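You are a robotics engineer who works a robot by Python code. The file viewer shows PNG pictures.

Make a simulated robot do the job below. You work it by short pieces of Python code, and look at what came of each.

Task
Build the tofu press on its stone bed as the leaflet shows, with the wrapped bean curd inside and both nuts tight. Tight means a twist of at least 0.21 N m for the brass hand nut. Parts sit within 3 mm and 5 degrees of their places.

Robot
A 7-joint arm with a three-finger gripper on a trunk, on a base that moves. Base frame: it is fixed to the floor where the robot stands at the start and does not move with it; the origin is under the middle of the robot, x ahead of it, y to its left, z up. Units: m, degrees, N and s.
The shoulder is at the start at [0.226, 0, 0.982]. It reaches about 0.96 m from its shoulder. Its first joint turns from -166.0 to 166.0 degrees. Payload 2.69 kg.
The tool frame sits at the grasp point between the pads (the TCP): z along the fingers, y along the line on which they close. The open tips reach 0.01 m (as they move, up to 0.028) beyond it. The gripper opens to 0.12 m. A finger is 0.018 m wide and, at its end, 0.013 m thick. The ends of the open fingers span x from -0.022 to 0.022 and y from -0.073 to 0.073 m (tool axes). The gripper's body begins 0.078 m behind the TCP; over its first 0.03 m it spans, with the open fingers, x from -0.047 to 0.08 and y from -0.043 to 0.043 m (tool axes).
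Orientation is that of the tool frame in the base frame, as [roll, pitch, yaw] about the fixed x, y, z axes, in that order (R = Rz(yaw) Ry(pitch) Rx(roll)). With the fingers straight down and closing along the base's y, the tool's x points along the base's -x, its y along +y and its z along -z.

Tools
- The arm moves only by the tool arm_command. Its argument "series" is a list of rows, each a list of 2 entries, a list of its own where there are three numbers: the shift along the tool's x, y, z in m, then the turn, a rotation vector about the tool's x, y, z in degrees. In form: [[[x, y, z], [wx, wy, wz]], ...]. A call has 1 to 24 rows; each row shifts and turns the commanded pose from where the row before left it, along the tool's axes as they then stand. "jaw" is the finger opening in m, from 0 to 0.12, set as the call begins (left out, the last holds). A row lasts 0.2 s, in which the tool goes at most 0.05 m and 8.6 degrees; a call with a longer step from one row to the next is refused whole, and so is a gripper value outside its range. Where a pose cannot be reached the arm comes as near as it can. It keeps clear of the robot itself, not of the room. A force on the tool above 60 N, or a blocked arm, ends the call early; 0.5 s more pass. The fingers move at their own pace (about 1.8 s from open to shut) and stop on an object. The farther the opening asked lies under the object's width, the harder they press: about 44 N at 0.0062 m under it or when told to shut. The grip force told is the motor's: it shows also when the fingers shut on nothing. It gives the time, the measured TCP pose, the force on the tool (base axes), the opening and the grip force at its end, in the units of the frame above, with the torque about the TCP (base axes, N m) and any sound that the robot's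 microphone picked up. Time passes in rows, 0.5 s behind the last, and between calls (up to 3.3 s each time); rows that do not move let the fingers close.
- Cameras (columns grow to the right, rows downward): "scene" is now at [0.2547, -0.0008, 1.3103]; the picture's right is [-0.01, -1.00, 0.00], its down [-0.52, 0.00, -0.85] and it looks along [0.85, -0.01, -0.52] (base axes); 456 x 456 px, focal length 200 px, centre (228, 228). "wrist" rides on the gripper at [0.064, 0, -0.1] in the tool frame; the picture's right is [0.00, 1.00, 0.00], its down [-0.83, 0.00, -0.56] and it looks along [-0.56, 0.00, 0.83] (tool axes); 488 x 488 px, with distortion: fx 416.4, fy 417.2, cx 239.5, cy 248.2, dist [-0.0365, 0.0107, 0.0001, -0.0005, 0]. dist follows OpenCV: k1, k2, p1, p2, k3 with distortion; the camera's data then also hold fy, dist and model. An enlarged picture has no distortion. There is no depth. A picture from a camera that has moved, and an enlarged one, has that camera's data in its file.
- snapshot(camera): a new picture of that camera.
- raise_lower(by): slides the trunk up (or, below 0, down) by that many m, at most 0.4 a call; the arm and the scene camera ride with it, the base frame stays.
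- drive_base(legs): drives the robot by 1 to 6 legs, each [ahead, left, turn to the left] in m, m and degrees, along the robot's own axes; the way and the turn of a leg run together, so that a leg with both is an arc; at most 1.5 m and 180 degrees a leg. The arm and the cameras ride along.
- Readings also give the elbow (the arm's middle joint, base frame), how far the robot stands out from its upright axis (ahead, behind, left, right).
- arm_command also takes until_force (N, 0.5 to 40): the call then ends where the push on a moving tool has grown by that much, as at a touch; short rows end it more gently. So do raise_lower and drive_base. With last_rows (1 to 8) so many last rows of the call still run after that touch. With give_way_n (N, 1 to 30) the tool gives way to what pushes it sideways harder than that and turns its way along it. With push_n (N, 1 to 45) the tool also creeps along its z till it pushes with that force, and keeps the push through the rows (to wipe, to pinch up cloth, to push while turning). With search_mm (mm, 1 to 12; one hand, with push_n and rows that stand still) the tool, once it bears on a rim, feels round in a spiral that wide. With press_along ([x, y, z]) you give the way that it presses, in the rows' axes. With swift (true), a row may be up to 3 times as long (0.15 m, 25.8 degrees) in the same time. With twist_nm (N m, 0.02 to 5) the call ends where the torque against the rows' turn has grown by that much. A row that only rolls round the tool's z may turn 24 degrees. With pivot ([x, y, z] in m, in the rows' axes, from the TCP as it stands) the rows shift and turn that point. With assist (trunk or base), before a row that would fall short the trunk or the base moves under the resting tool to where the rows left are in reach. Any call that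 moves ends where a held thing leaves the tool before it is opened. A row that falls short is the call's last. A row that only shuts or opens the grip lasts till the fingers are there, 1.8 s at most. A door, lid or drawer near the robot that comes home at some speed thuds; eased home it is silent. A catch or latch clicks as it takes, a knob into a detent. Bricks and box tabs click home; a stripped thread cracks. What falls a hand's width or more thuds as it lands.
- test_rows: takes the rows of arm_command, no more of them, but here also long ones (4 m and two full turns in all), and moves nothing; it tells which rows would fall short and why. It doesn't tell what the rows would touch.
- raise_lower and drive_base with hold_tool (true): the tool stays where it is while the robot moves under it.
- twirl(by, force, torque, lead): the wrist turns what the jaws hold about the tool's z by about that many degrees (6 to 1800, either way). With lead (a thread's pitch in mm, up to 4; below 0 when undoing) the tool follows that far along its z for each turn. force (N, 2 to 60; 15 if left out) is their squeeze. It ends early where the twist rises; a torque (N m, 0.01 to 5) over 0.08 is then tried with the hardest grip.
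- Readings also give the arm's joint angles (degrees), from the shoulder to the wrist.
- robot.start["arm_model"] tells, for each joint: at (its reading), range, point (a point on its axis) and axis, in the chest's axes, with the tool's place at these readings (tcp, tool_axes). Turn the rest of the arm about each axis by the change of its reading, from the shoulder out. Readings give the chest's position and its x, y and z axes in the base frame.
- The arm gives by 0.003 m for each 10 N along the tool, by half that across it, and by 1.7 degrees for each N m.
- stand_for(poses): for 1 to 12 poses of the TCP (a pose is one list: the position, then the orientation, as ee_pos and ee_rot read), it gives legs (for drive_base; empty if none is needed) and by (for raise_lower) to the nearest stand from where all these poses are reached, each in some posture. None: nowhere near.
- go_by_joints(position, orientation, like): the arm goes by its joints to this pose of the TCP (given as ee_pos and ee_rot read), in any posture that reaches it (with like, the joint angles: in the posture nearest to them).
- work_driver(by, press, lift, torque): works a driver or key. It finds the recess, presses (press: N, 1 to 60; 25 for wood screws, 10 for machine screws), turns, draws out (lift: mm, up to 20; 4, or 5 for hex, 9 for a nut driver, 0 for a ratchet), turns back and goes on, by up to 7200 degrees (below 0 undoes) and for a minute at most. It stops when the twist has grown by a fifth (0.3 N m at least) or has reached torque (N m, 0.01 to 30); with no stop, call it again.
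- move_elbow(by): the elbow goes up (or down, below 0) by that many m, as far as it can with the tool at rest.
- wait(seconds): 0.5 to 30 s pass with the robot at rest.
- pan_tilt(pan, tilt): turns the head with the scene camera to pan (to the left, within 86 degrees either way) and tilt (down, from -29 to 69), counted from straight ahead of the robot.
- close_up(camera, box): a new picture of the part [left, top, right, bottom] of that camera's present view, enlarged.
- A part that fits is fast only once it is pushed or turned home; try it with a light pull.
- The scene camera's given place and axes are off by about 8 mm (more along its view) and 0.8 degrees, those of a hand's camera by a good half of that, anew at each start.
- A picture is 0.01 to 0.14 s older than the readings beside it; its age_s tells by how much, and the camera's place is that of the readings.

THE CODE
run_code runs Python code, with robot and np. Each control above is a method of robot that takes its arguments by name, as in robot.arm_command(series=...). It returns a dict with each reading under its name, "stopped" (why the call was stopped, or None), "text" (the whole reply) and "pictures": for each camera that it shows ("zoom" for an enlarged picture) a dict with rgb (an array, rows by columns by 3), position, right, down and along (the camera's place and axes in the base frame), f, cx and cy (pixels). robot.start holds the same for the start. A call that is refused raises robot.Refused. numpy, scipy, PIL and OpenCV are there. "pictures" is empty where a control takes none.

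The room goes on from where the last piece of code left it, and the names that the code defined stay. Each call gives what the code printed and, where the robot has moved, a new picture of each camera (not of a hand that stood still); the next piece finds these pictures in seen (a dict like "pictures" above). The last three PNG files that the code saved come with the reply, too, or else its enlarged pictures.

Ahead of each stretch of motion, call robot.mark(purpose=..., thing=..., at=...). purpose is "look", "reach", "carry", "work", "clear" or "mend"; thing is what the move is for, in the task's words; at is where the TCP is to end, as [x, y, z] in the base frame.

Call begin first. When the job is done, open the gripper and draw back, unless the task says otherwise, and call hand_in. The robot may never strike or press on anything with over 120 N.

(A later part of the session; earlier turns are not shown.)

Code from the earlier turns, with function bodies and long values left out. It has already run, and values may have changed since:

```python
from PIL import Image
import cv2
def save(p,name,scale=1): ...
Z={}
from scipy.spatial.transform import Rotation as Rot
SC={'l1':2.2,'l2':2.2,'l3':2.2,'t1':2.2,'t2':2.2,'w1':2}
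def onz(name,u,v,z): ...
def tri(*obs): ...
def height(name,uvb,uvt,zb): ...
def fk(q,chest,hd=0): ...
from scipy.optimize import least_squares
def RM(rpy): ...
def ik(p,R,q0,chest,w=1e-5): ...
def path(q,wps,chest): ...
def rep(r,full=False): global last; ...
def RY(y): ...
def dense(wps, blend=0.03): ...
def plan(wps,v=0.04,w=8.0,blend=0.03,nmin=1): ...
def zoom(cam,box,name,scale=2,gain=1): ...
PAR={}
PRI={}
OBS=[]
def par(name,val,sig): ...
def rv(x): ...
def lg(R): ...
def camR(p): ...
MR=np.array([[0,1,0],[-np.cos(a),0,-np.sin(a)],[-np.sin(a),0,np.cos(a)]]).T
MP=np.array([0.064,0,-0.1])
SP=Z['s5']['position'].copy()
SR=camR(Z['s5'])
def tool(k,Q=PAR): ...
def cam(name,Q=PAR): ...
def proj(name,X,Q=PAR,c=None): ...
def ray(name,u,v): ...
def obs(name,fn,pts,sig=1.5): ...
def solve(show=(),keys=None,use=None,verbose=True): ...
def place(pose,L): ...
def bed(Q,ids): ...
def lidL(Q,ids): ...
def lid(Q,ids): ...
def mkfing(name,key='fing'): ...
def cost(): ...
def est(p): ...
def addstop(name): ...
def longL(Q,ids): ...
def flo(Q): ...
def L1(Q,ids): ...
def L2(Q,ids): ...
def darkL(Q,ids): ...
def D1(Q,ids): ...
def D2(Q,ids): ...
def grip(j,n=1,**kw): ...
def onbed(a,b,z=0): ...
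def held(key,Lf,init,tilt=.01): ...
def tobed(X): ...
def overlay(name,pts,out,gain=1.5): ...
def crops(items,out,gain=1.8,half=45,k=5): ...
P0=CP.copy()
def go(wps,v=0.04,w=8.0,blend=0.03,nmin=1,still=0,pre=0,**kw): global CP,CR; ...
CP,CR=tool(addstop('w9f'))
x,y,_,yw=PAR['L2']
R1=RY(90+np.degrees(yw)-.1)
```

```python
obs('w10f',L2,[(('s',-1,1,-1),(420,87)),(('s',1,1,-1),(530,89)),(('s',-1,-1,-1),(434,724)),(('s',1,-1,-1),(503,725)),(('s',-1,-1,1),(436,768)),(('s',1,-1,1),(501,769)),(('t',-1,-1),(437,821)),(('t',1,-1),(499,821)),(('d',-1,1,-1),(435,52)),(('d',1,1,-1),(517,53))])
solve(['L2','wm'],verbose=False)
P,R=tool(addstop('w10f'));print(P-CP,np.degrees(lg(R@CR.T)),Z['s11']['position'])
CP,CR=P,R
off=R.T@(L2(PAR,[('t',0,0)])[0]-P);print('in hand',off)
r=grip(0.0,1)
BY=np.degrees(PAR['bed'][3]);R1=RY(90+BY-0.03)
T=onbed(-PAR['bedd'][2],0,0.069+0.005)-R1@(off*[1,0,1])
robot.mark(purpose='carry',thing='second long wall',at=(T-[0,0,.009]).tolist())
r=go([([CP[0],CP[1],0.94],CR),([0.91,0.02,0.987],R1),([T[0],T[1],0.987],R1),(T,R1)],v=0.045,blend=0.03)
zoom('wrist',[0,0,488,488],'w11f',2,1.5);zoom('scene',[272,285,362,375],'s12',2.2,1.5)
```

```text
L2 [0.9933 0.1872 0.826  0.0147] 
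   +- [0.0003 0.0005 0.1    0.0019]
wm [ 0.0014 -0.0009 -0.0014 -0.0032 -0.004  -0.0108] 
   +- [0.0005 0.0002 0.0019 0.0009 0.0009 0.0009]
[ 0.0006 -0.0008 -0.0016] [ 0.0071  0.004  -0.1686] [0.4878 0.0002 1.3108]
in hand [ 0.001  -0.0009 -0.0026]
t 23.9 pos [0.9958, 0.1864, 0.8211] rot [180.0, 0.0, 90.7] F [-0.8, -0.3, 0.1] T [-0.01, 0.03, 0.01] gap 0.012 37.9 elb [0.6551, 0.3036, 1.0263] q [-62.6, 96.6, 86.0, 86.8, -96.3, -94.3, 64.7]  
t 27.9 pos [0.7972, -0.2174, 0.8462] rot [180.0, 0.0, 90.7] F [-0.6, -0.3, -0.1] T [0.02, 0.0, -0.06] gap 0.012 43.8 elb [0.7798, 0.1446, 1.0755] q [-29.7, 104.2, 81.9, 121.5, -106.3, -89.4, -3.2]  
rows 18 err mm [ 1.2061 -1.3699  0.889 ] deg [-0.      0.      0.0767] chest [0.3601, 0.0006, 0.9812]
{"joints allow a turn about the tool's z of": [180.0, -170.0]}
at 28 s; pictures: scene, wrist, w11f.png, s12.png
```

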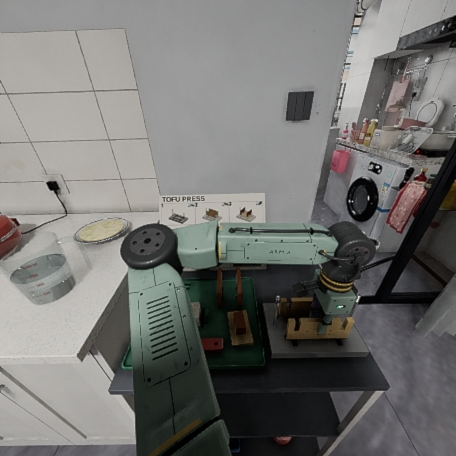

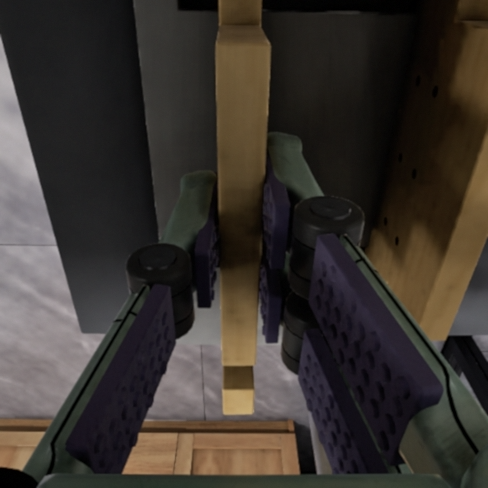

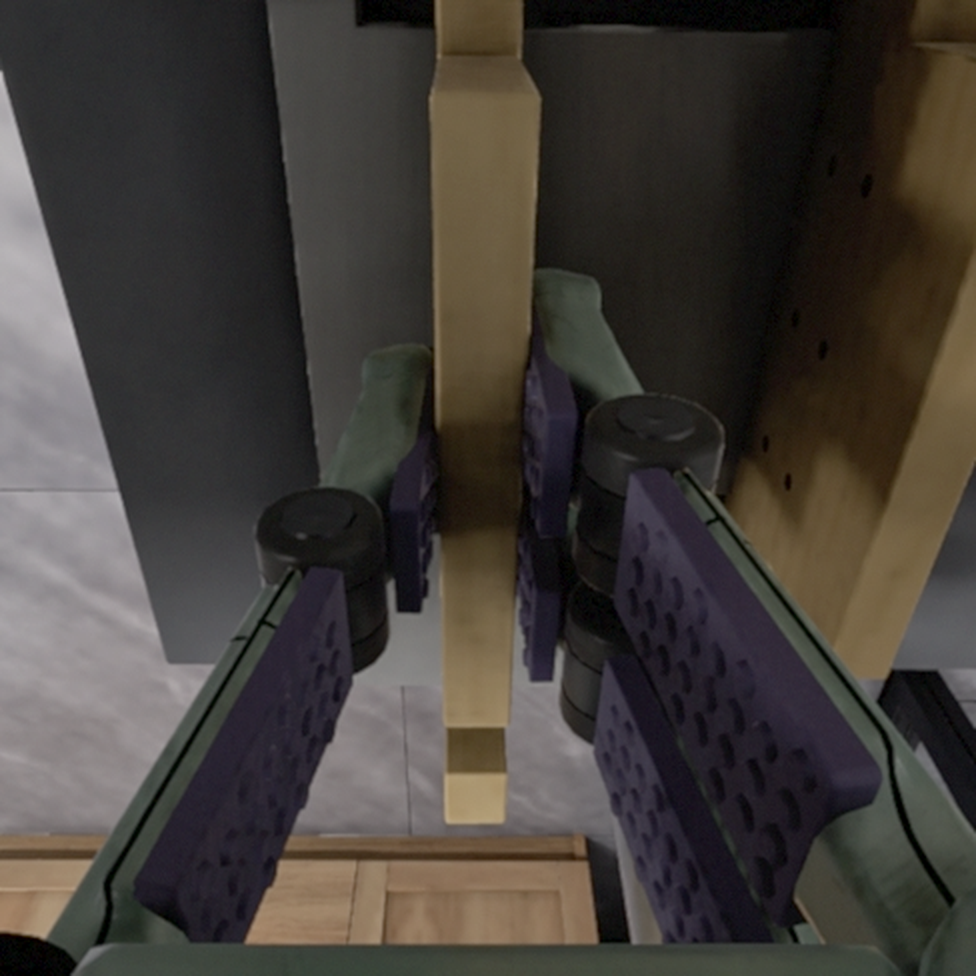

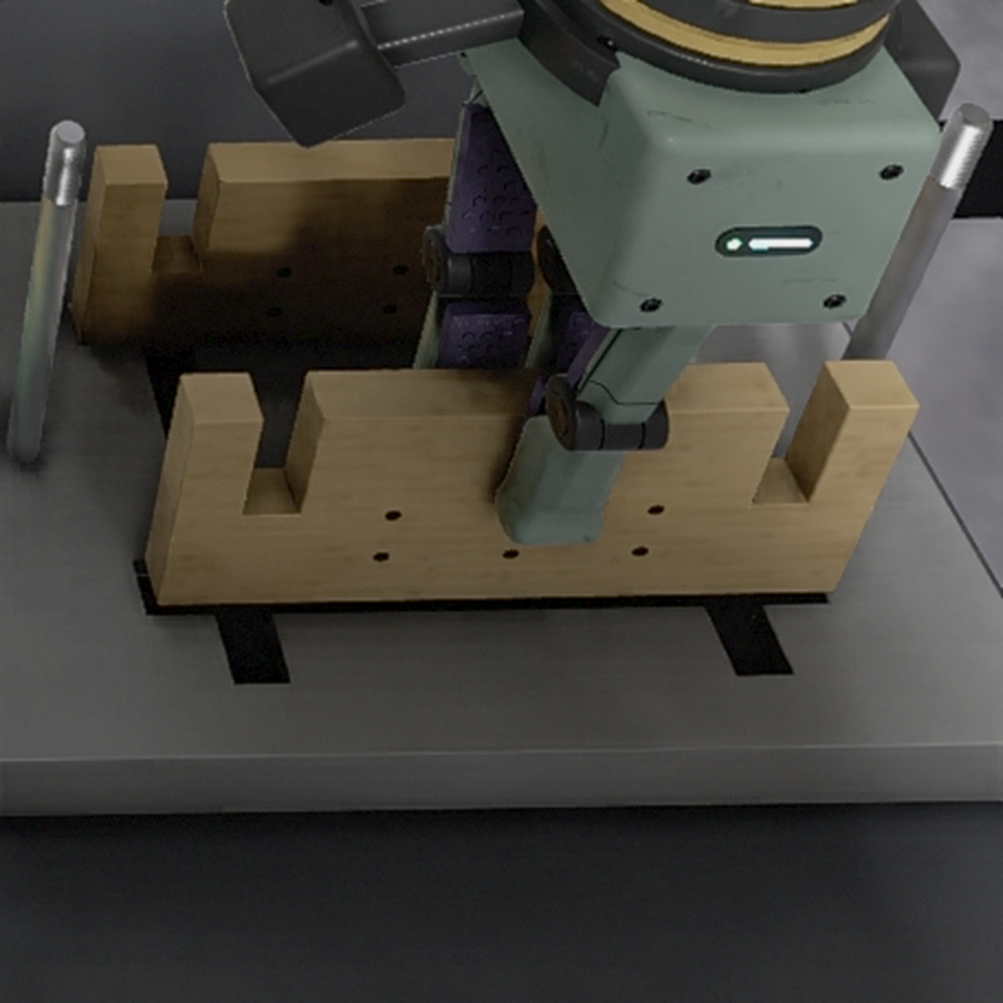

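```python
from scipy.ndimage import map_coordinates,gaussian_filter
def res1(o,Q):
    nm,fn,ids,uv,sg=o;d=proj(nm,fn(Q,ids),Q)-uv
    return (d*sg).sum(1) if isinstance(sg,np.ndarray) else (d/sg).ravel()
def solve(show=(),keys=None,use=None,verbose=True):
    keys=keys or list(PAR);idx={};n=0
    use=use or OBS
    for k in keys: idx[k]=slice(n,n+len(PAR[k]));n+=len(PAR[k])
    x0=np.concatenate([PAR[k] for k in keys]);m=np.concatenate([PRI[k][0] for k in keys]);s=np.concatenate([PRI[k][1] for k in keys])
    def f(x):
        Q=dict(PAR);Q.update({k:x[idx[k]] for k in keys})
        return np.concatenate([res1(o,Q) for o in use]+[(x-m)/s])
    S=least_squares(f,x0,x_scale=np.minimum(s,.005),loss='soft_l1',f_scale=2.5,max_nfev=25)
    for k in keys: PAR[k]=S.x[idx[k]].copy()
    sd=np.sqrt(np.diag(np.linalg.inv(S.jac.T@S.jac)))
    if verbose:
        u=use if verbose is True else use[-verbose:]
        print('; '.join('%s/%s %.1f(%.1f@%d)'%(o[0],o[1].__name__,np.sqrt((res1(o,PAR)**2).mean()),abs(res1(o,PAR)).max(),abs(res1(o,PAR)).argmax()//2) for o in u))
    for k in show: print(k,PAR[k],'\n   +-',sd[idx[k]])
def edges(name,fn,E,sig=1.5,rng=6,n=4):
    # E: (idA,idB,(u0,v0),(u1,v1)): model edge and the visible stretch in the picture
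    p=Z[name];s=SC[name];im=gaussian_filter((p['rgb']/255.),(.6,.6,0));ids=[];uvs=[];ns=[]
    for a,b,q0,q1 in E:
        A,B=fn(PAR,[a,b]);ts=np.linspace(-.2,1.2,1400);pr=proj(name,A+ts[:,None]*(B-A))
        t0,t1=[ts[np.argmin(np.linalg.norm(pr-q,axis=1))] for q in (q0,q1)]
        d=pr[-1]-pr[0];d/=np.linalg.norm(d);nn=np.array([-d[1],d[0]]);offs=[]
        for k in range(n):
            tt=t0+(t1-t0)*(k+np.linspace(0,1,25))/n;c=proj(name,A+tt[:,None]*(B-A));o=np.arange(-rng-2,rng+2.01,.25)
            pts=(c[:,None]+o[None,:,None]*nn)/s-.5
            prof=np.stack([map_coordinates(im[...,ch],[pts[...,1],pts[...,0]],order=3,mode='nearest').mean(0) for ch in range(3)],1)
            g=np.linalg.norm(np.gradient(prof,axis=0),axis=1);g[abs(o)>rng]=0;j=g.argmax()
            ids.append((a,b,tt[12]));uvs.append(c[12]+o[j]*nn);ns.append(nn/sig);offs.append(float(o[j]))
        print('  edge',a,b,offs)
    def efn(Q,ids):
        A=fn(Q,[i[0] for i in ids]);B=fn(Q,[i[1] for i in ids]);t=np.array([i[2] for i in ids])[:,None];return A+t*(B-A)
    efn.__name__='e_'+fn.__name__
    OBS.append((name,efn,ids,np.array(uvs),np.array(ns)))
n0=len(OBS)
obs('w11f',bed,[(('s',-1,1,-1),(357,25))])
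edges('w11f',bed,[(('c',-1,1),('c',-1,-1),(268,10),(316,450)),(('c',-1,-1),('c',1,-1),(362,685),(435,685)),(('i',-1,1),('i',1,1),(540,28),(790,30))],rng=10)
H2=held('H2',longL,[-.036,0,.074])
obs('w11f',H2,[(('s',-1,1,-1),(430,93)),(('s',1,1,-1),(541,94)),(('s',-1,-1,-1),(443,726)),(('s',1,-1,-1),(510,727)),(('s',-1,-1,1),(444,771)),(('s',1,-1,1),(507,772)),(('t',-1,-1),(445,823)),(('t',1,-1),(505,823)),(('d',-1,1,-1),(438,54)),(('d',1,1,-1),(520,56))])
obs('s12',H2,[(('t',1,1),(181,375)),(('t',-1,1),(194,422)),(('t',1,-1),(890,360)),(('t',-1,-1),(920,406)),(('b',-1,1),(158,605)),(('b',-1,-1),(834,591)),(('s',1,1,1),(247,373)),(('s',1,1,-1),(308,371)),(('s',1,-1,-1),(765,363)),(('s',1,-1,1),(825,362)),(('s',-1,1,1),(263,421)),(('s',-1,1,-1),(324,419)),(('s',-1,-1,-1),(790,409)),(('s',-1,-1,1),(850,407)),(('d',-1,1,1),(243,514)),(('d',-1,1,-1),(301,513)),(('d',-1,-1,-1),(751,504)),(('d',-1,-1,1),(810,502))])
obs('s12',bed,[(('l',-1,1,1),(146,614)),(('l',-1,-1,1),(831,602)),(('s',-1,1,1),(235,684)),(('s',-1,1,-1),(290,683)),(('s',-1,-1,-1),(737,675)),(('s',-1,-1,1),(794,674)),(('p',1),(68,132)),(('p',-1),(973,115))])
solve(['wm','bed','H2'],verbose=5)
P,R=tool(addstop('w11f'));print(P-CP,np.degrees(lg(R@CR.T)))
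print(tobed(H2(PAR,[('b',0,1),('b',0,-1)])),PAR['bedd'])
```

```text
edge ('c', -1, 1) ('c', -1, -1) [-0.5, -0.25, -0.25, 0.0]
  edge ('c', -1, -1) ('c', 1, -1) [-10.0, -9.75, 2.5, 2.75]
  edge ('i', -1, 1) ('i', 1, 1) [-2.0, -2.5, 3.0, 2.25]
w11f/bed 0.6(0.7@0); w11f/e_bed 3.0(6.9@2); w11f/H2 0.7(1.5@8); s12/H2 0.7(1.4@9); s12/bed 0.8(1.7@1)
wm [ 0.0014 -0.001  -0.0013 -0.0034 -0.0044 -0.0111] 
   +- [0.0005 0.0002 0.0018 0.0009 0.0009 0.0009]
bed [ 0.8321 -0.2146  0.774   0.0117] 
   +- [0.0002 0.0003 0.0018 0.0009]
H2 [-0.0359 -0.0009  0.0744  0.0006  0.0146  0.0039] 
   +- [0.0002 0.0002 0.0003 0.0022 0.0033 0.0014]
[-0.0001 -0.0006  0.0001] [-0.0333 -0.0229  0.2068]
[[-0.0372  0.0791  0.0053]
 [-0.0366 -0.0808  0.0052]] [0.0749 0.1215 0.0361 0.0579 0.0064 0.0807 0.0587 0.102  0.1193 0.0237]
at 28 s; pictures: none, as the robot has not moved
```

```python
def correct(key,target,frac=1.0):
    # tool pose that brings the held part (pose in bed axes) to target, upright
    B=rv([0,0,PAR['bed'][3]]);X=place(PAR['bed'],PAR[key][:3]);dR=B@rv(-PAR[key][3:]*frac)@B.T
    return place(PAR['bed'],target)+dR@(CP-X),dR@CR
P1,R1=correct('H2',[-.0361,-.0001,.0688+.002]);print(P1-CP)
P0=CP.copy()
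r=go([(P1,R1),(P1-[0,0,.011],R1)],v=0.0025,blend=0.0005,until_force=7)
zoom('wrist',[0,0,488,488],'w12f',2,1.5);zoom('scene',[272,285,362,375],'s13',2.2,1.5);print(P0)
```

```text
[-0.0002  0.0008 -0.0036]
t 30.4 pos [0.7963, -0.2163, 0.8337] rot [179.0, 0.0, 90.6] F [0.1, 0.2, 0.2] T [0.04, -0.01, -0.04] gap 0.012 44.1 elb [0.7776, 0.146, 1.0708] q [-30.0, 103.5, 82.9, 122.6, -104.2, -88.6, -3.8] STOP stopped in row 8: the force on the tool changed by as much as was asked; the commanded pose now lies on the row's line, as far along as the tool got
rows 8 err mm [0. 0. 0.] deg [ 0.0336 -0.1631  0.1976] chest [0.36, 0.0007, 0.9812]
{"joints allow a turn about the tool's z of": [170.0, -170.0]}
[ 0.796  -0.216   0.8453]
at 30 s; pictures: scene, wrist, w12f.png, s13.png
```

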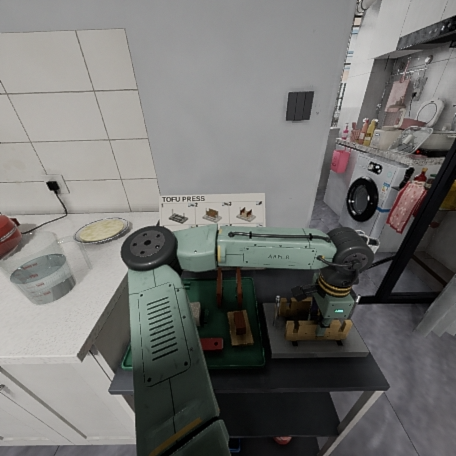

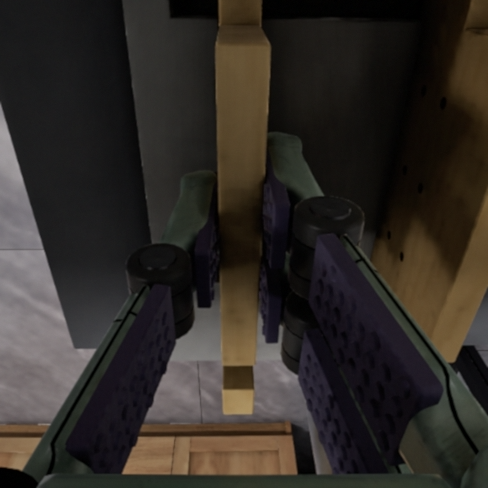

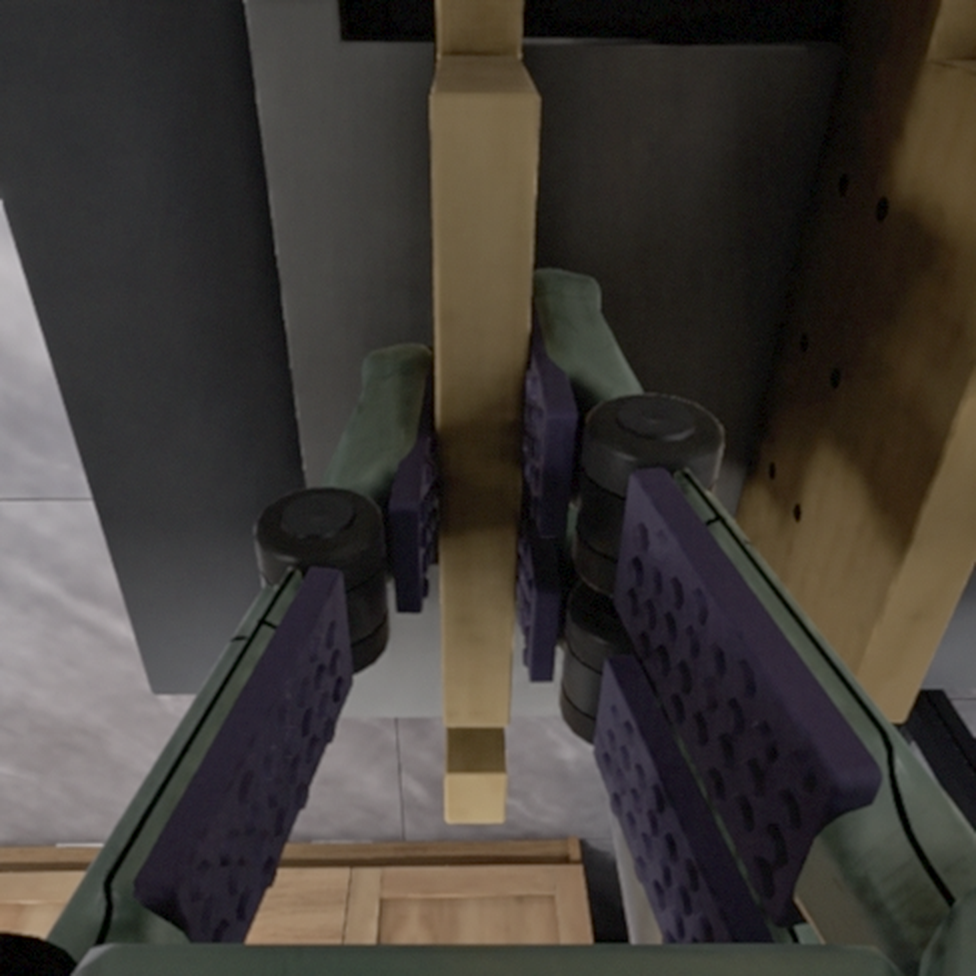

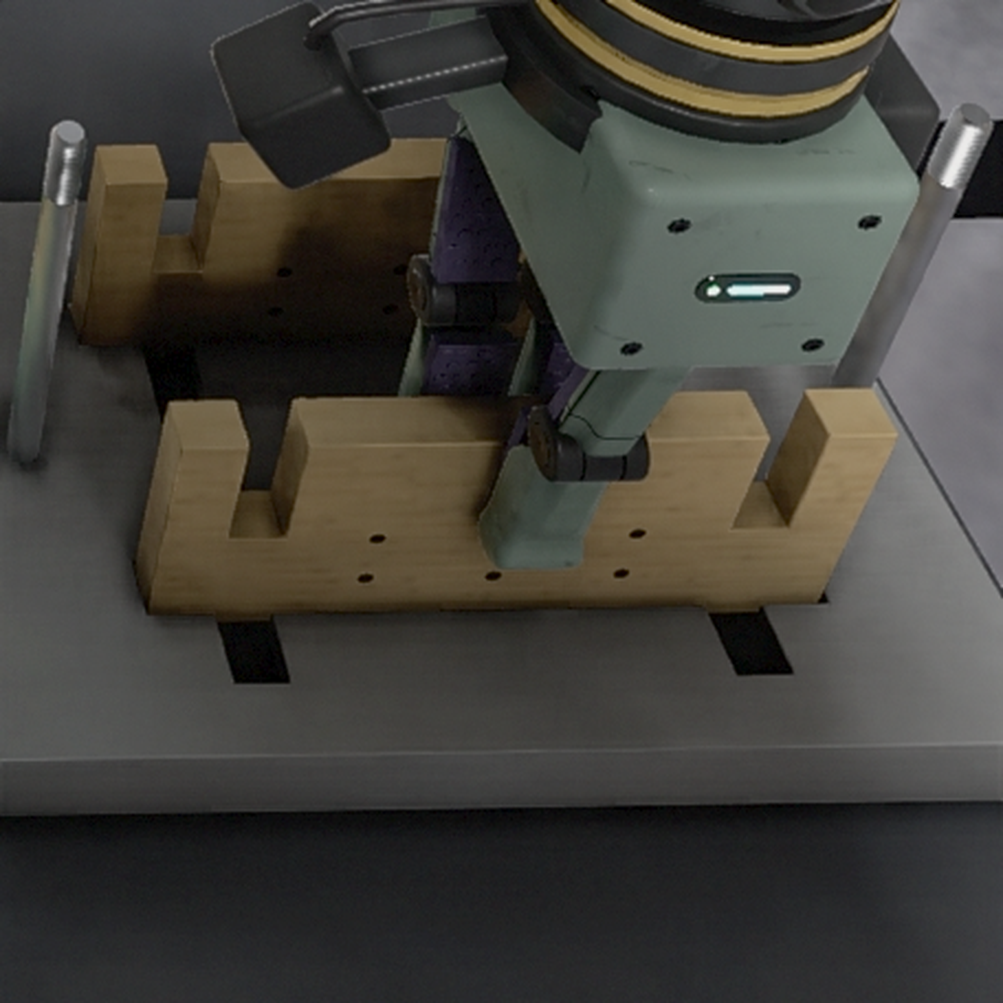

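```python
OBS[:]=[o for o in OBS if not (o[0]=='w11f' and o[1].__name__=='e_bed')]
edges('w11f',bed,[(('c',-1,1),('c',-1,-1),(268,10),(316,450)),(('c',-1,-1),('c',1,-1),(385,685),(435,685))],rng=5)
Z['w12f']['cmd']=(np.r_[P1[:2],.8345],CR)
CP,CR=est(Z['w12f']);print(CP)
x,y,_,yw=PAR['D2'];zt=flo(PAR)+PAR['Dd'][2];print(PAR['D2'],zt)
robot.mark(purpose='clear',thing='second long wall',at=[CP[0],CP[1],0.925])
r=go([([CP[0]-.001,CP[1],0.925],CR)],pre=1,jaw=0.024)
robot.mark(purpose='reach',thing='first dark end wall',at=[x,y,zt])
R1=RY(180+np.degrees(yw))
r=go([([CP[0]+.01,CP[1]+.012,0.945],RY(98)),([x,y,0.935],RY(172)),([x,y,0.875],R1),([x,y,zt-.001],R1)],v=0.04,w=8.4,blend=0.03,jaw=0.03)
zoom('wrist',[0,0,488,488],'w13f',2,1.5);zoom('scene',[272,280,362,370],'s14',2.2,1.5)
```

```text
edge ('c', -1, 1) ('c', -1, -1) [0.25, 0.25, 0.25, 0.25]
  edge ('c', -1, -1) ('c', 1, -1) [2.25, 2.0, 2.0, 2.5]
[ 0.7958 -0.2154  0.834 ]
[ 0.962  -0.0182  0.826   0.0137] 0.8236003239513928
t 32.0 pos [0.7976, -0.2158, 0.9253] rot [179.0, 0.1, 90.6] F [-0.2, -0.3, -0.4] T [-0.02, 0.0, 0.02] gap 0.0239 0.0 elb [0.7692, 0.1428, 1.1077] q [-30.3, 109.0, 72.8, 117.1, -113.9, -95.7, -1.3]  
rows 5 err mm [ 2.7971 -0.4436  0.3   ] deg [-0.0769 -0.0753 -0.0442] chest [0.36, 0.0007, 0.9815]
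{"joints allow a turn about the tool's z of": [180.0, -170.0]}
t 35.2 pos [0.9645, -0.0196, 0.82] rot [-179.9, 0.0, -179.2] F [-0.8, -0.4, 0.4] T [0.01, -0.03, 0.0] gap 0.0298 0.2 elb [0.7152, 0.2451, 1.0642] q [-49.0, 103.0, 89.8, 101.2, -103.0, -87.6, -52.5]  
rows 14 err mm [ 2.5041 -1.4382 -2.6003] deg [-0.1    -0.0014  0.0161] chest [0.3594, -0.0005, 0.9809]
{"joints allow a turn about the tool's z of": [220.0, -120.0]}
at 35 s; pictures: scene, wrist, w13f.png, s14.png
```

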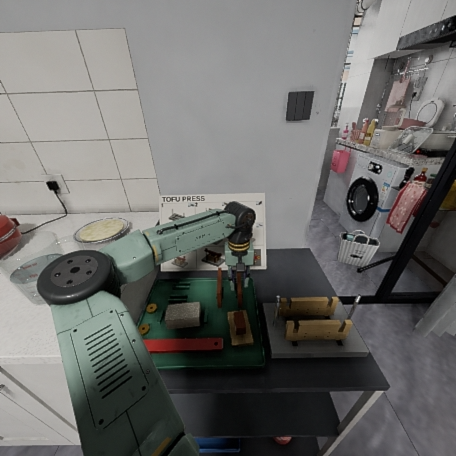

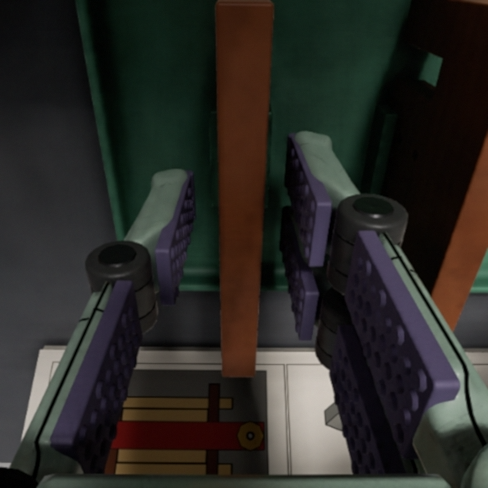

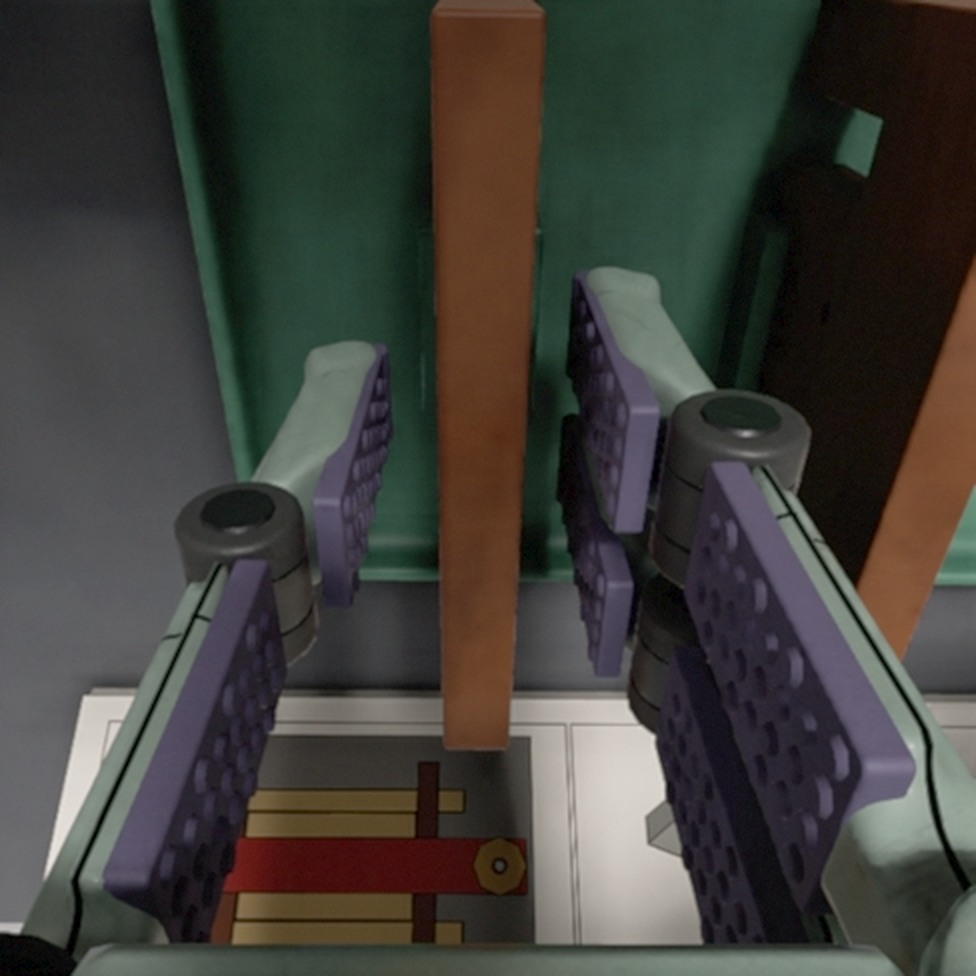

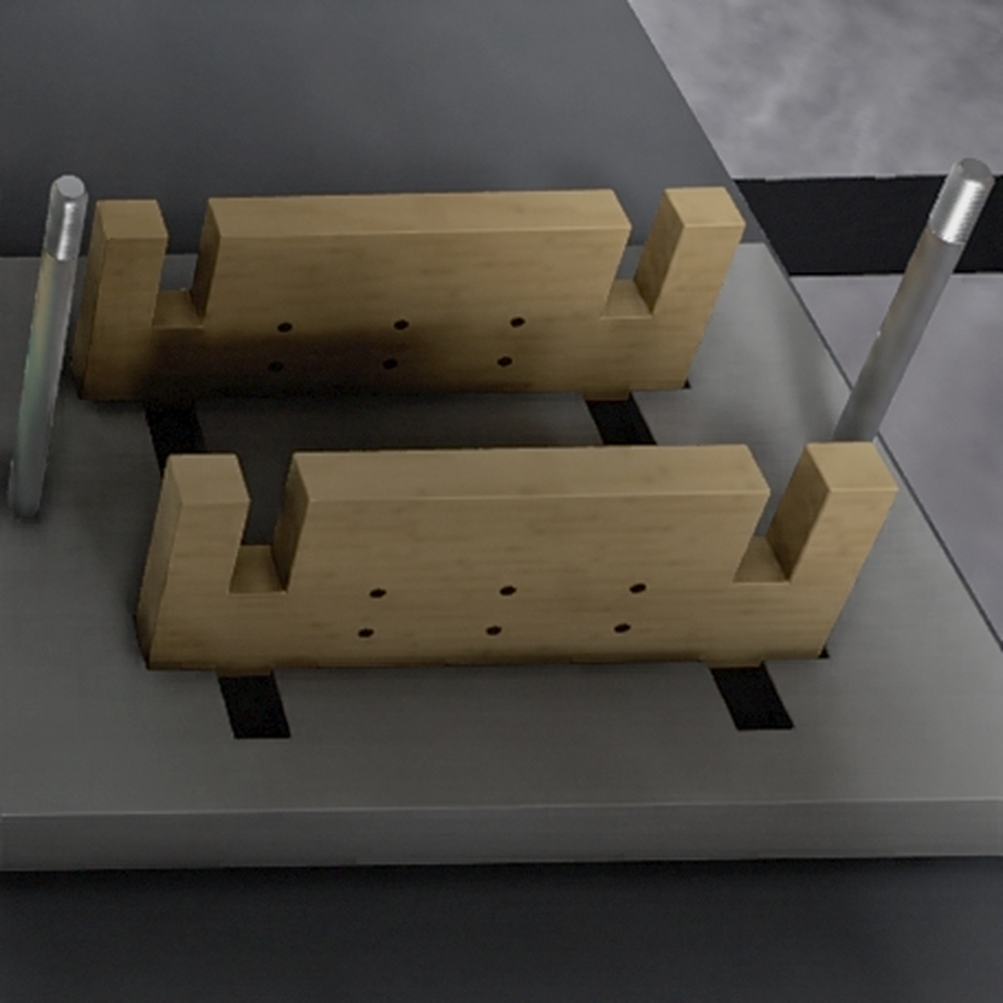

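```python
def loose(name,s=.0008):
    k=addstop(name);par(k,[0]*6,[s]*3+[.0015]*3);return k
loose('w13f');loose('w10f')
obs('w13f',D2,[(('t',-1,-1),(431,12)),(('t',-1,1),(545,13)),(('t',1,-1),(444,750)),(('t',1,1),(509,750))])
WA=held('WA',longL,[.0361,0,.0648],tilt=.002);WB=held('WB',longL,[-.0361,0,.0648],tilt=.002)
for k in ('WA','WB'): PRI[k][1][0]=.0004
obs('s14',WA,[(('t',1,1),(97,201)),(('t',-1,1),(106,239)),(('t',1,-1),(723,186)),(('t',-1,-1),(745,224)),(('s',1,1,1),(156,200)),(('s',1,1,-1),(210,198)),(('s',1,-1,-1),(611,189)),(('s',1,-1,1),(665,188)),(('s',-1,1,1),(167,238)),(('s',-1,1,-1),(221,236)),(('s',-1,-1,-1),(631,227)),(('s',-1,-1,1),(685,226)),(('d',-1,1,1),(152,327)),(('d',-1,1,-1),(204,326)),(('d',-1,-1,-1),(602,317)),(('d',-1,-1,1),(653,316))])
obs('s14',WB,[(('t',1,1),(169,455)),(('t',-1,1),(181,503)),(('t',1,-1),(870,442)),(('t',-1,-1),(898,489)),(('s',1,1,1),(235,454)),(('s',1,1,-1),(294,453)),(('s',1,-1,-1),(746,445)),(('s',1,-1,1),(806,443)),(('s',-1,1,1),(250,502)),(('s',-1,1,-1),(310,501)),(('s',-1,-1,-1),(770,492)),(('s',-1,-1,1),(831,490)),(('d',-1,1,1),(230,593)),(('d',-1,1,-1),(288,591)),(('d',-1,-1,-1),(733,582)),(('d',-1,-1,1),(791,581))])
obs('s14',bed,[(('l',-1,1,1),(146,669)),(('l',-1,-1,1),(831,657)),(('s',-1,1,1),(235,739)),(('s',-1,1,-1),(291,738)),(('s',-1,-1,-1),(738,730)),(('s',-1,-1,1),(795,728)),(('p',1),(68,187)),(('p',-1),(975,170))])
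solve(['wm','bed','WA','WB','D2','Dd','Ld'],verbose=4)
P,R=tool(addstop('w13f'));print(P-CP,np.degrees(lg(R@CR.T)),Z['s14']['position'])
off=R.T@(D2(PAR,[('t',0,0)])[0]-P);print('in hand',off)
```

```text
w13f/D2 0.2(0.4@2); s14/WA 0.5(1.2@5); s14/WB 0.6(1.4@3); s14/bed 0.7(1.3@1)
wm [ 0.0013 -0.001  -0.0012 -0.0034 -0.0043 -0.0111] 
   +- [0.0004 0.0002 0.0018 0.0009 0.0009 0.0009]
bed [ 0.8321 -0.2146  0.774   0.0119] 
   +- [0.0002 0.0003 0.0018 0.0009]
WA [ 0.036   0.0006  0.0637 -0.0007  0.0008  0.0039] 
   +- [0.0004 0.0002 0.0005 0.0018 0.002  0.0022]
WB [-0.0357  0.0006  0.0642  0.0003  0.0005  0.0028] 
   +- [0.0004 0.0003 0.0006 0.0018 0.0019 0.0018]
D2 [ 0.962  -0.0182  0.826   0.0141] 
   +- [0.0004 0.0004 0.1    0.0024]
Dd [0.0578 0.0058 0.0686 0.0352 0.0062 0.0339] 
   +- [0.0003 0.0001 0.0005 0.0003 0.0002 0.0004]
Ld [0.0798 0.006  0.069  0.0579 0.0066 0.0342] 
   +- [0.0001 0.     0.0003 0.0001 0.     0.0002]
[ 0.0018 -0.0005 -0.0028] [-0.1037  0.0392  0.0376] [0.488  0.0003 1.3101]
in hand [ 0.0018  0.0004 -0.0039]
at 35 s; pictures: none, as the robot has not moved
```

```python
CP,CR=P,R
r=grip(0.0,1)
BY=np.degrees(PAR['bed'][3]);R1=RY(180+BY)
T=onbed(0.0001,-.0579+.0006,0.0645+0.005+0.069)-R1@(off*[1,0,1])
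robot.mark(purpose='carry',thing='first dark end wall',at=(T-[0,0,.073]).tolist())
r=go([([CP[0],CP[1],0.89],CR),([0.935,-0.13,0.935],R1),([T[0],T[1],0.935],R1),(T,R1)],v=0.04,blend=0.035)
zoom('wrist',[0,0,488,488],'w14f',2,1.5);zoom('scene',[292,272,378,358],'s15',2.2,1.8)
```

```text
t 36.2 pos [0.9647, -0.0193, 0.822] rot [-179.9, 0.0, -179.2] F [0.3, 0.6, 0.6] T [0.03, -0.01, -0.01] gap 0.0121 37.4 elb [0.7152, 0.2451, 1.0642] q [-49.0, 103.1, 89.7, 101.2, -103.0, -87.7, -52.5]  
t 39.0 pos [0.8329, -0.2725, 0.9124] rot [-179.9, -0.1, -179.2] F [0.2, -0.8, -0.9] T [-0.01, 0.01, 0.0] gap 0.0121 44.1 elb [0.7897, 0.085, 1.1055] q [-20.0, 109.1, 79.4, 105.8, -111.3, -94.3, -89.0]  
rows 12 err mm [-1.8357 -0.6084  3.7984] deg [-0.1013  0.0987  0.116 ] chest [0.3601, 0.0009, 0.9818]
{"joints allow a turn about the tool's z of": [260.0, -90.0]}
at 39 s; pictures: scene, wrist, w14f.png, s15.png
```

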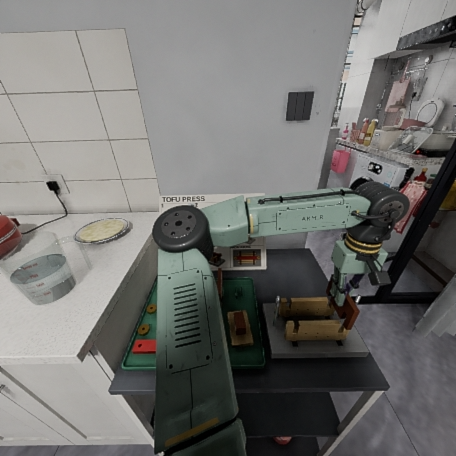

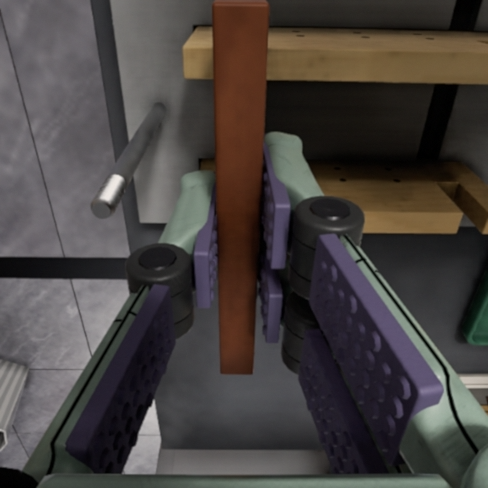

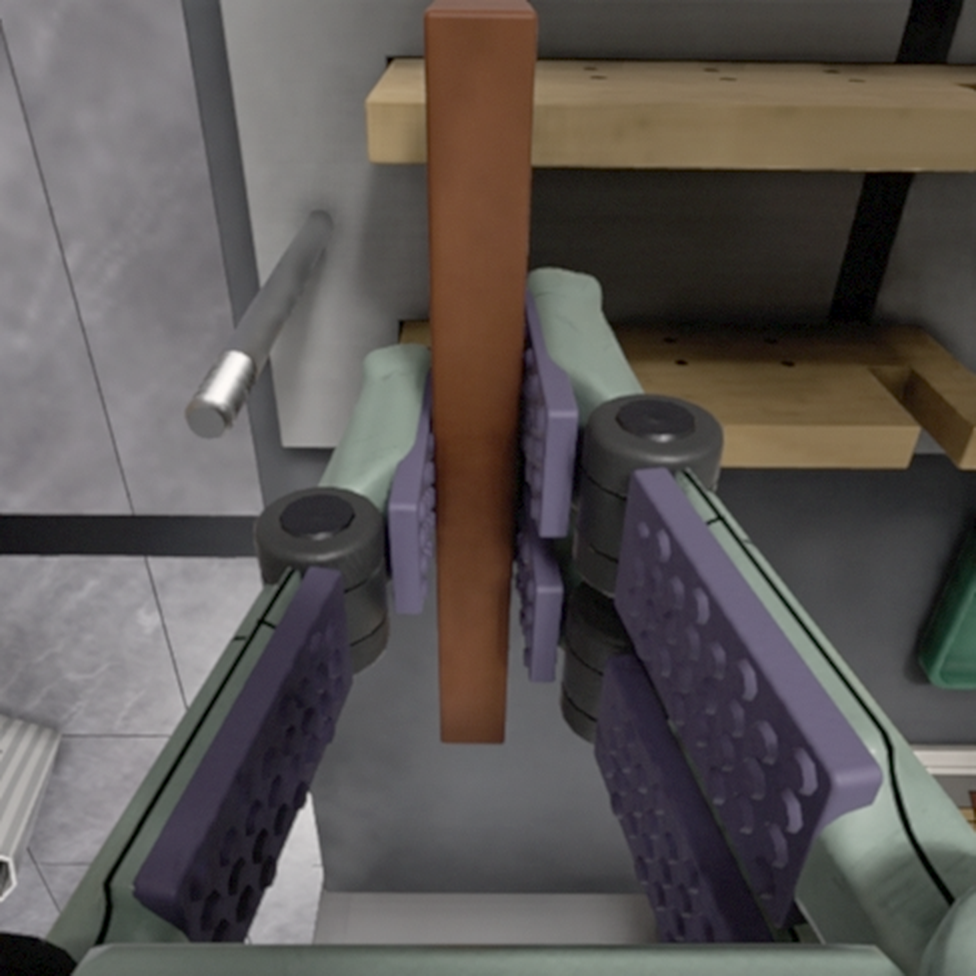

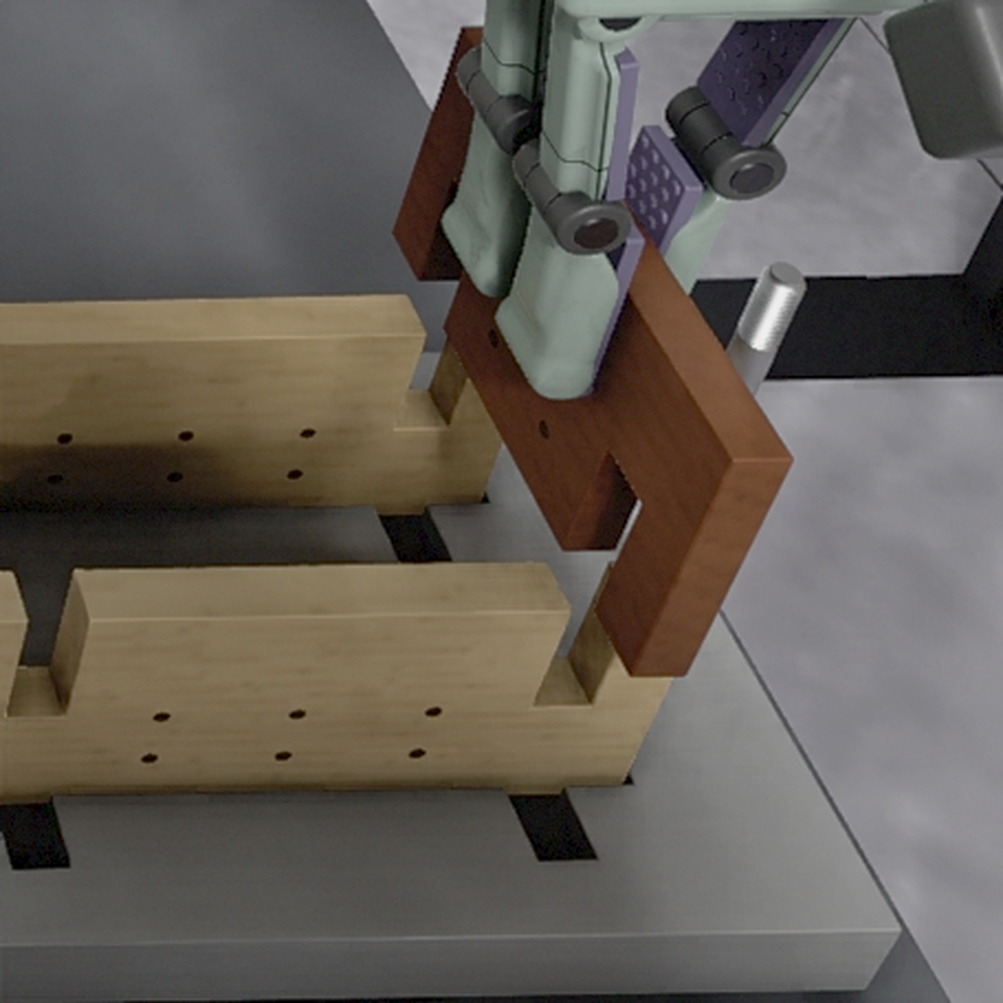

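```python
def cam(name,Q=PAR):
    p=Z[name]
    if p['cam']=='scene': return SP+Q['sm'][:3]+Q.get('sc%d'%p['st'],p['position']-SP if p['st']>12 else 0),rv(Q['sm'][3:])@SR
    P,R=tool(addstop(name),Q); return P+R@(MP+Q['wm'][:3]),R@rv(Q['wm'][3:])@MR
def scfree(name):
    k='sc%d'%Z[name]['st'];par(k,Z[name]['position']-SP,.0003);return k
k1=loose('w14f',.0012);k2=scfree('s15');n0=len(OBS)
obs('w14f',WB,[(('t',-1,-1),(366,100)),(('t',1,-1),(370,162))])
obs('w14f',WA,[(('s',-1,1,-1),(920,428)),(('s',1,1,-1),(905,469)),(('s',1,1,1),(959,469)),(('d',-1,1,-1),(866,366)),(('d',-1,1,1),(912,367))])
obs('w14f',bed,[(('l',-1,-1,1),(387,57)),(('l',1,-1,-1),(399,320)),(('c',1,-1),(283,446)),(('p',-1),(204,419))])
H3=held('H3',darkL,[0,-.0575,.14])
obs('w14f',H3,[(('t',-1,-1),(424,12)),(('t',-1,1),(538,13)),(('t',1,-1),(441,742)),(('t',1,1),(505,743))])
obs('s15',H3,[(('t',-1,1),(731,461)),(('t',-1,-1),(793,459)),(('b',-1,1),(632,676)),(('b',-1,-1),(687,675)),(('t',1,1),(463,28)),(('b',1,1),(393,236)),(('s',1,1,1),(419,280)),(('s',1,1,-1),(443,328)),(('s',-1,1,-1),(563,550)),(('s',-1,-1,-1),(616,549)),(('s',-1,1,1),(594,606)),(('d',-1,1,-1),(609,451)),(('d',-1,1,1),(641,506))])
obs('s15',WB,[(('s',1,-1,-1),(545,562)),(('s',-1,-1,-1),(571,611)),(('d',-1,-1,-1),(533,706)),(('d',-1,-1,1),(593,705)),(('s',1,1,-1),(73,570))])
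obs('s15',WA,[(('s',1,-1,-1),(405,294)),(('s',-1,-1,-1),(426,335)),(('d',-1,-1,-1),(394,429)),(('d',-1,-1,1),(448,428))])
obs('s15',bed,[(('c',-1,-1),(900,929)),(('s',-1,-1,-1),(538,861)),(('s',-1,-1,1),(598,859))])
solve(['wm','bed','bedd','WA','WB','H3','Dd','Ld',k2],verbose=len(OBS)-n0)
P,R=tool(k1);print(P-CP,np.degrees(lg(R@CR.T)))
print(tobed(H3(PAR,[('s',i,0,0) for i in (-1,1)])),tobed(WB(PAR,[('s',0,-1,0)])),tobed(WA(PAR,[('s',0,-1,0)])))
```

```text
w14f/WB 0.7(1.1@0); w14f/WA 0.5(0.8@3); w14f/bed 0.8(1.6@3); w14f/H3 0.5(1.0@1); s15/H3 0.9(2.0@5); s15/WB 0.6(1.0@1); s15/WA 0.5(0.9@3); s15/bed 1.0(1.7@0)
wm [ 0.0012 -0.0009 -0.0012 -0.0032 -0.004  -0.0109] 
   +- [0.0004 0.0002 0.0018 0.0009 0.0008 0.0009]
bed [ 0.8321 -0.2146  0.774   0.0116] 
   +- [0.0002 0.0003 0.0018 0.0009]
bedd [0.0748 0.1215 0.0361 0.0579 0.0064 0.0807 0.0587 0.102  0.1192 0.0239] 
   +- [0.0001 0.0001 0.0001 0.0001 0.     0.0001 0.0001 0.0002 0.0002 0.0003]
WA [ 0.0361  0.0008  0.0636 -0.0003  0.0014  0.0037] 
   +- [0.0002 0.0002 0.0004 0.0017 0.002  0.0019]
WB [-0.0356  0.0007  0.0641 -0.0001  0.0009  0.0025] 
   +- [0.0003 0.0002 0.0005 0.0018 0.0019 0.0017]
H3 [-0.0029 -0.0572  0.1401  0.0036  0.0002  0.0034] 
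   +- [0.0003 0.0002 0.0005 0.0036 0.0035 0.002 ]
Dd [0.0574 0.0058 0.0687 0.0357 0.0065 0.0345] 
   +- [0.0002 0.0001 0.0003 0.0002 0.0001 0.0003]
Ld [0.0798 0.006  0.069  0.0579 0.0066 0.0343] 
   +- [0.0001 0.     0.0003 0.0001 0.     0.0002]
sc18 [0.0002 0.0001 0.0009] 
   +- [0.0002 0.0002 0.0002]
[-0.0027  0.0003  0.0027] [-0.11    0.07    0.1616]
[[-0.0386 -0.057   0.0714]
 [ 0.0327 -0.0568  0.0714]] [[-0.0354 -0.0572  0.0641]] [[ 0.0363 -0.0571  0.0636]]
at 39 s; pictures: none, as the robot has not moved
```

```python
P1,R1=correct('H3',[.0001,-.0573,.0687+.0645+.002],frac=.7);print(P1-CP)
r=go([(P1,R1),(P1-[0,0,.033],R1)],v=0.005,blend=0.001,until_force=4)
zoom('wrist',[0,0,488,488],'w15f',2,1.5);zoom('scene',[292,272,378,358],'s16',2.2,1.8)
```

```text
[ 0.003  -0.0001 -0.0049]
t 41.5 pos [0.8372, -0.2723, 0.8746] rot [-179.8, -0.1, -179.8] F [0.2, 0.7, 0.0] T [-0.03, 0.01, -0.03] gap 0.0121 43.3 elb [0.7942, 0.0871, 1.087] q [-20.2, 106.8, 82.9, 107.4, -108.2, -91.3, -88.6]  
rows 10 err mm [-0.584  -0.2831  3.9229] deg [-0.0546  0.1061 -0.3459] chest [0.3604, -0.0001, 0.982]
{"joints allow a turn about the tool's z of": [260.0, -90.0]}
at 42 s; pictures: scene, wrist, w15f.png, s16.png
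```

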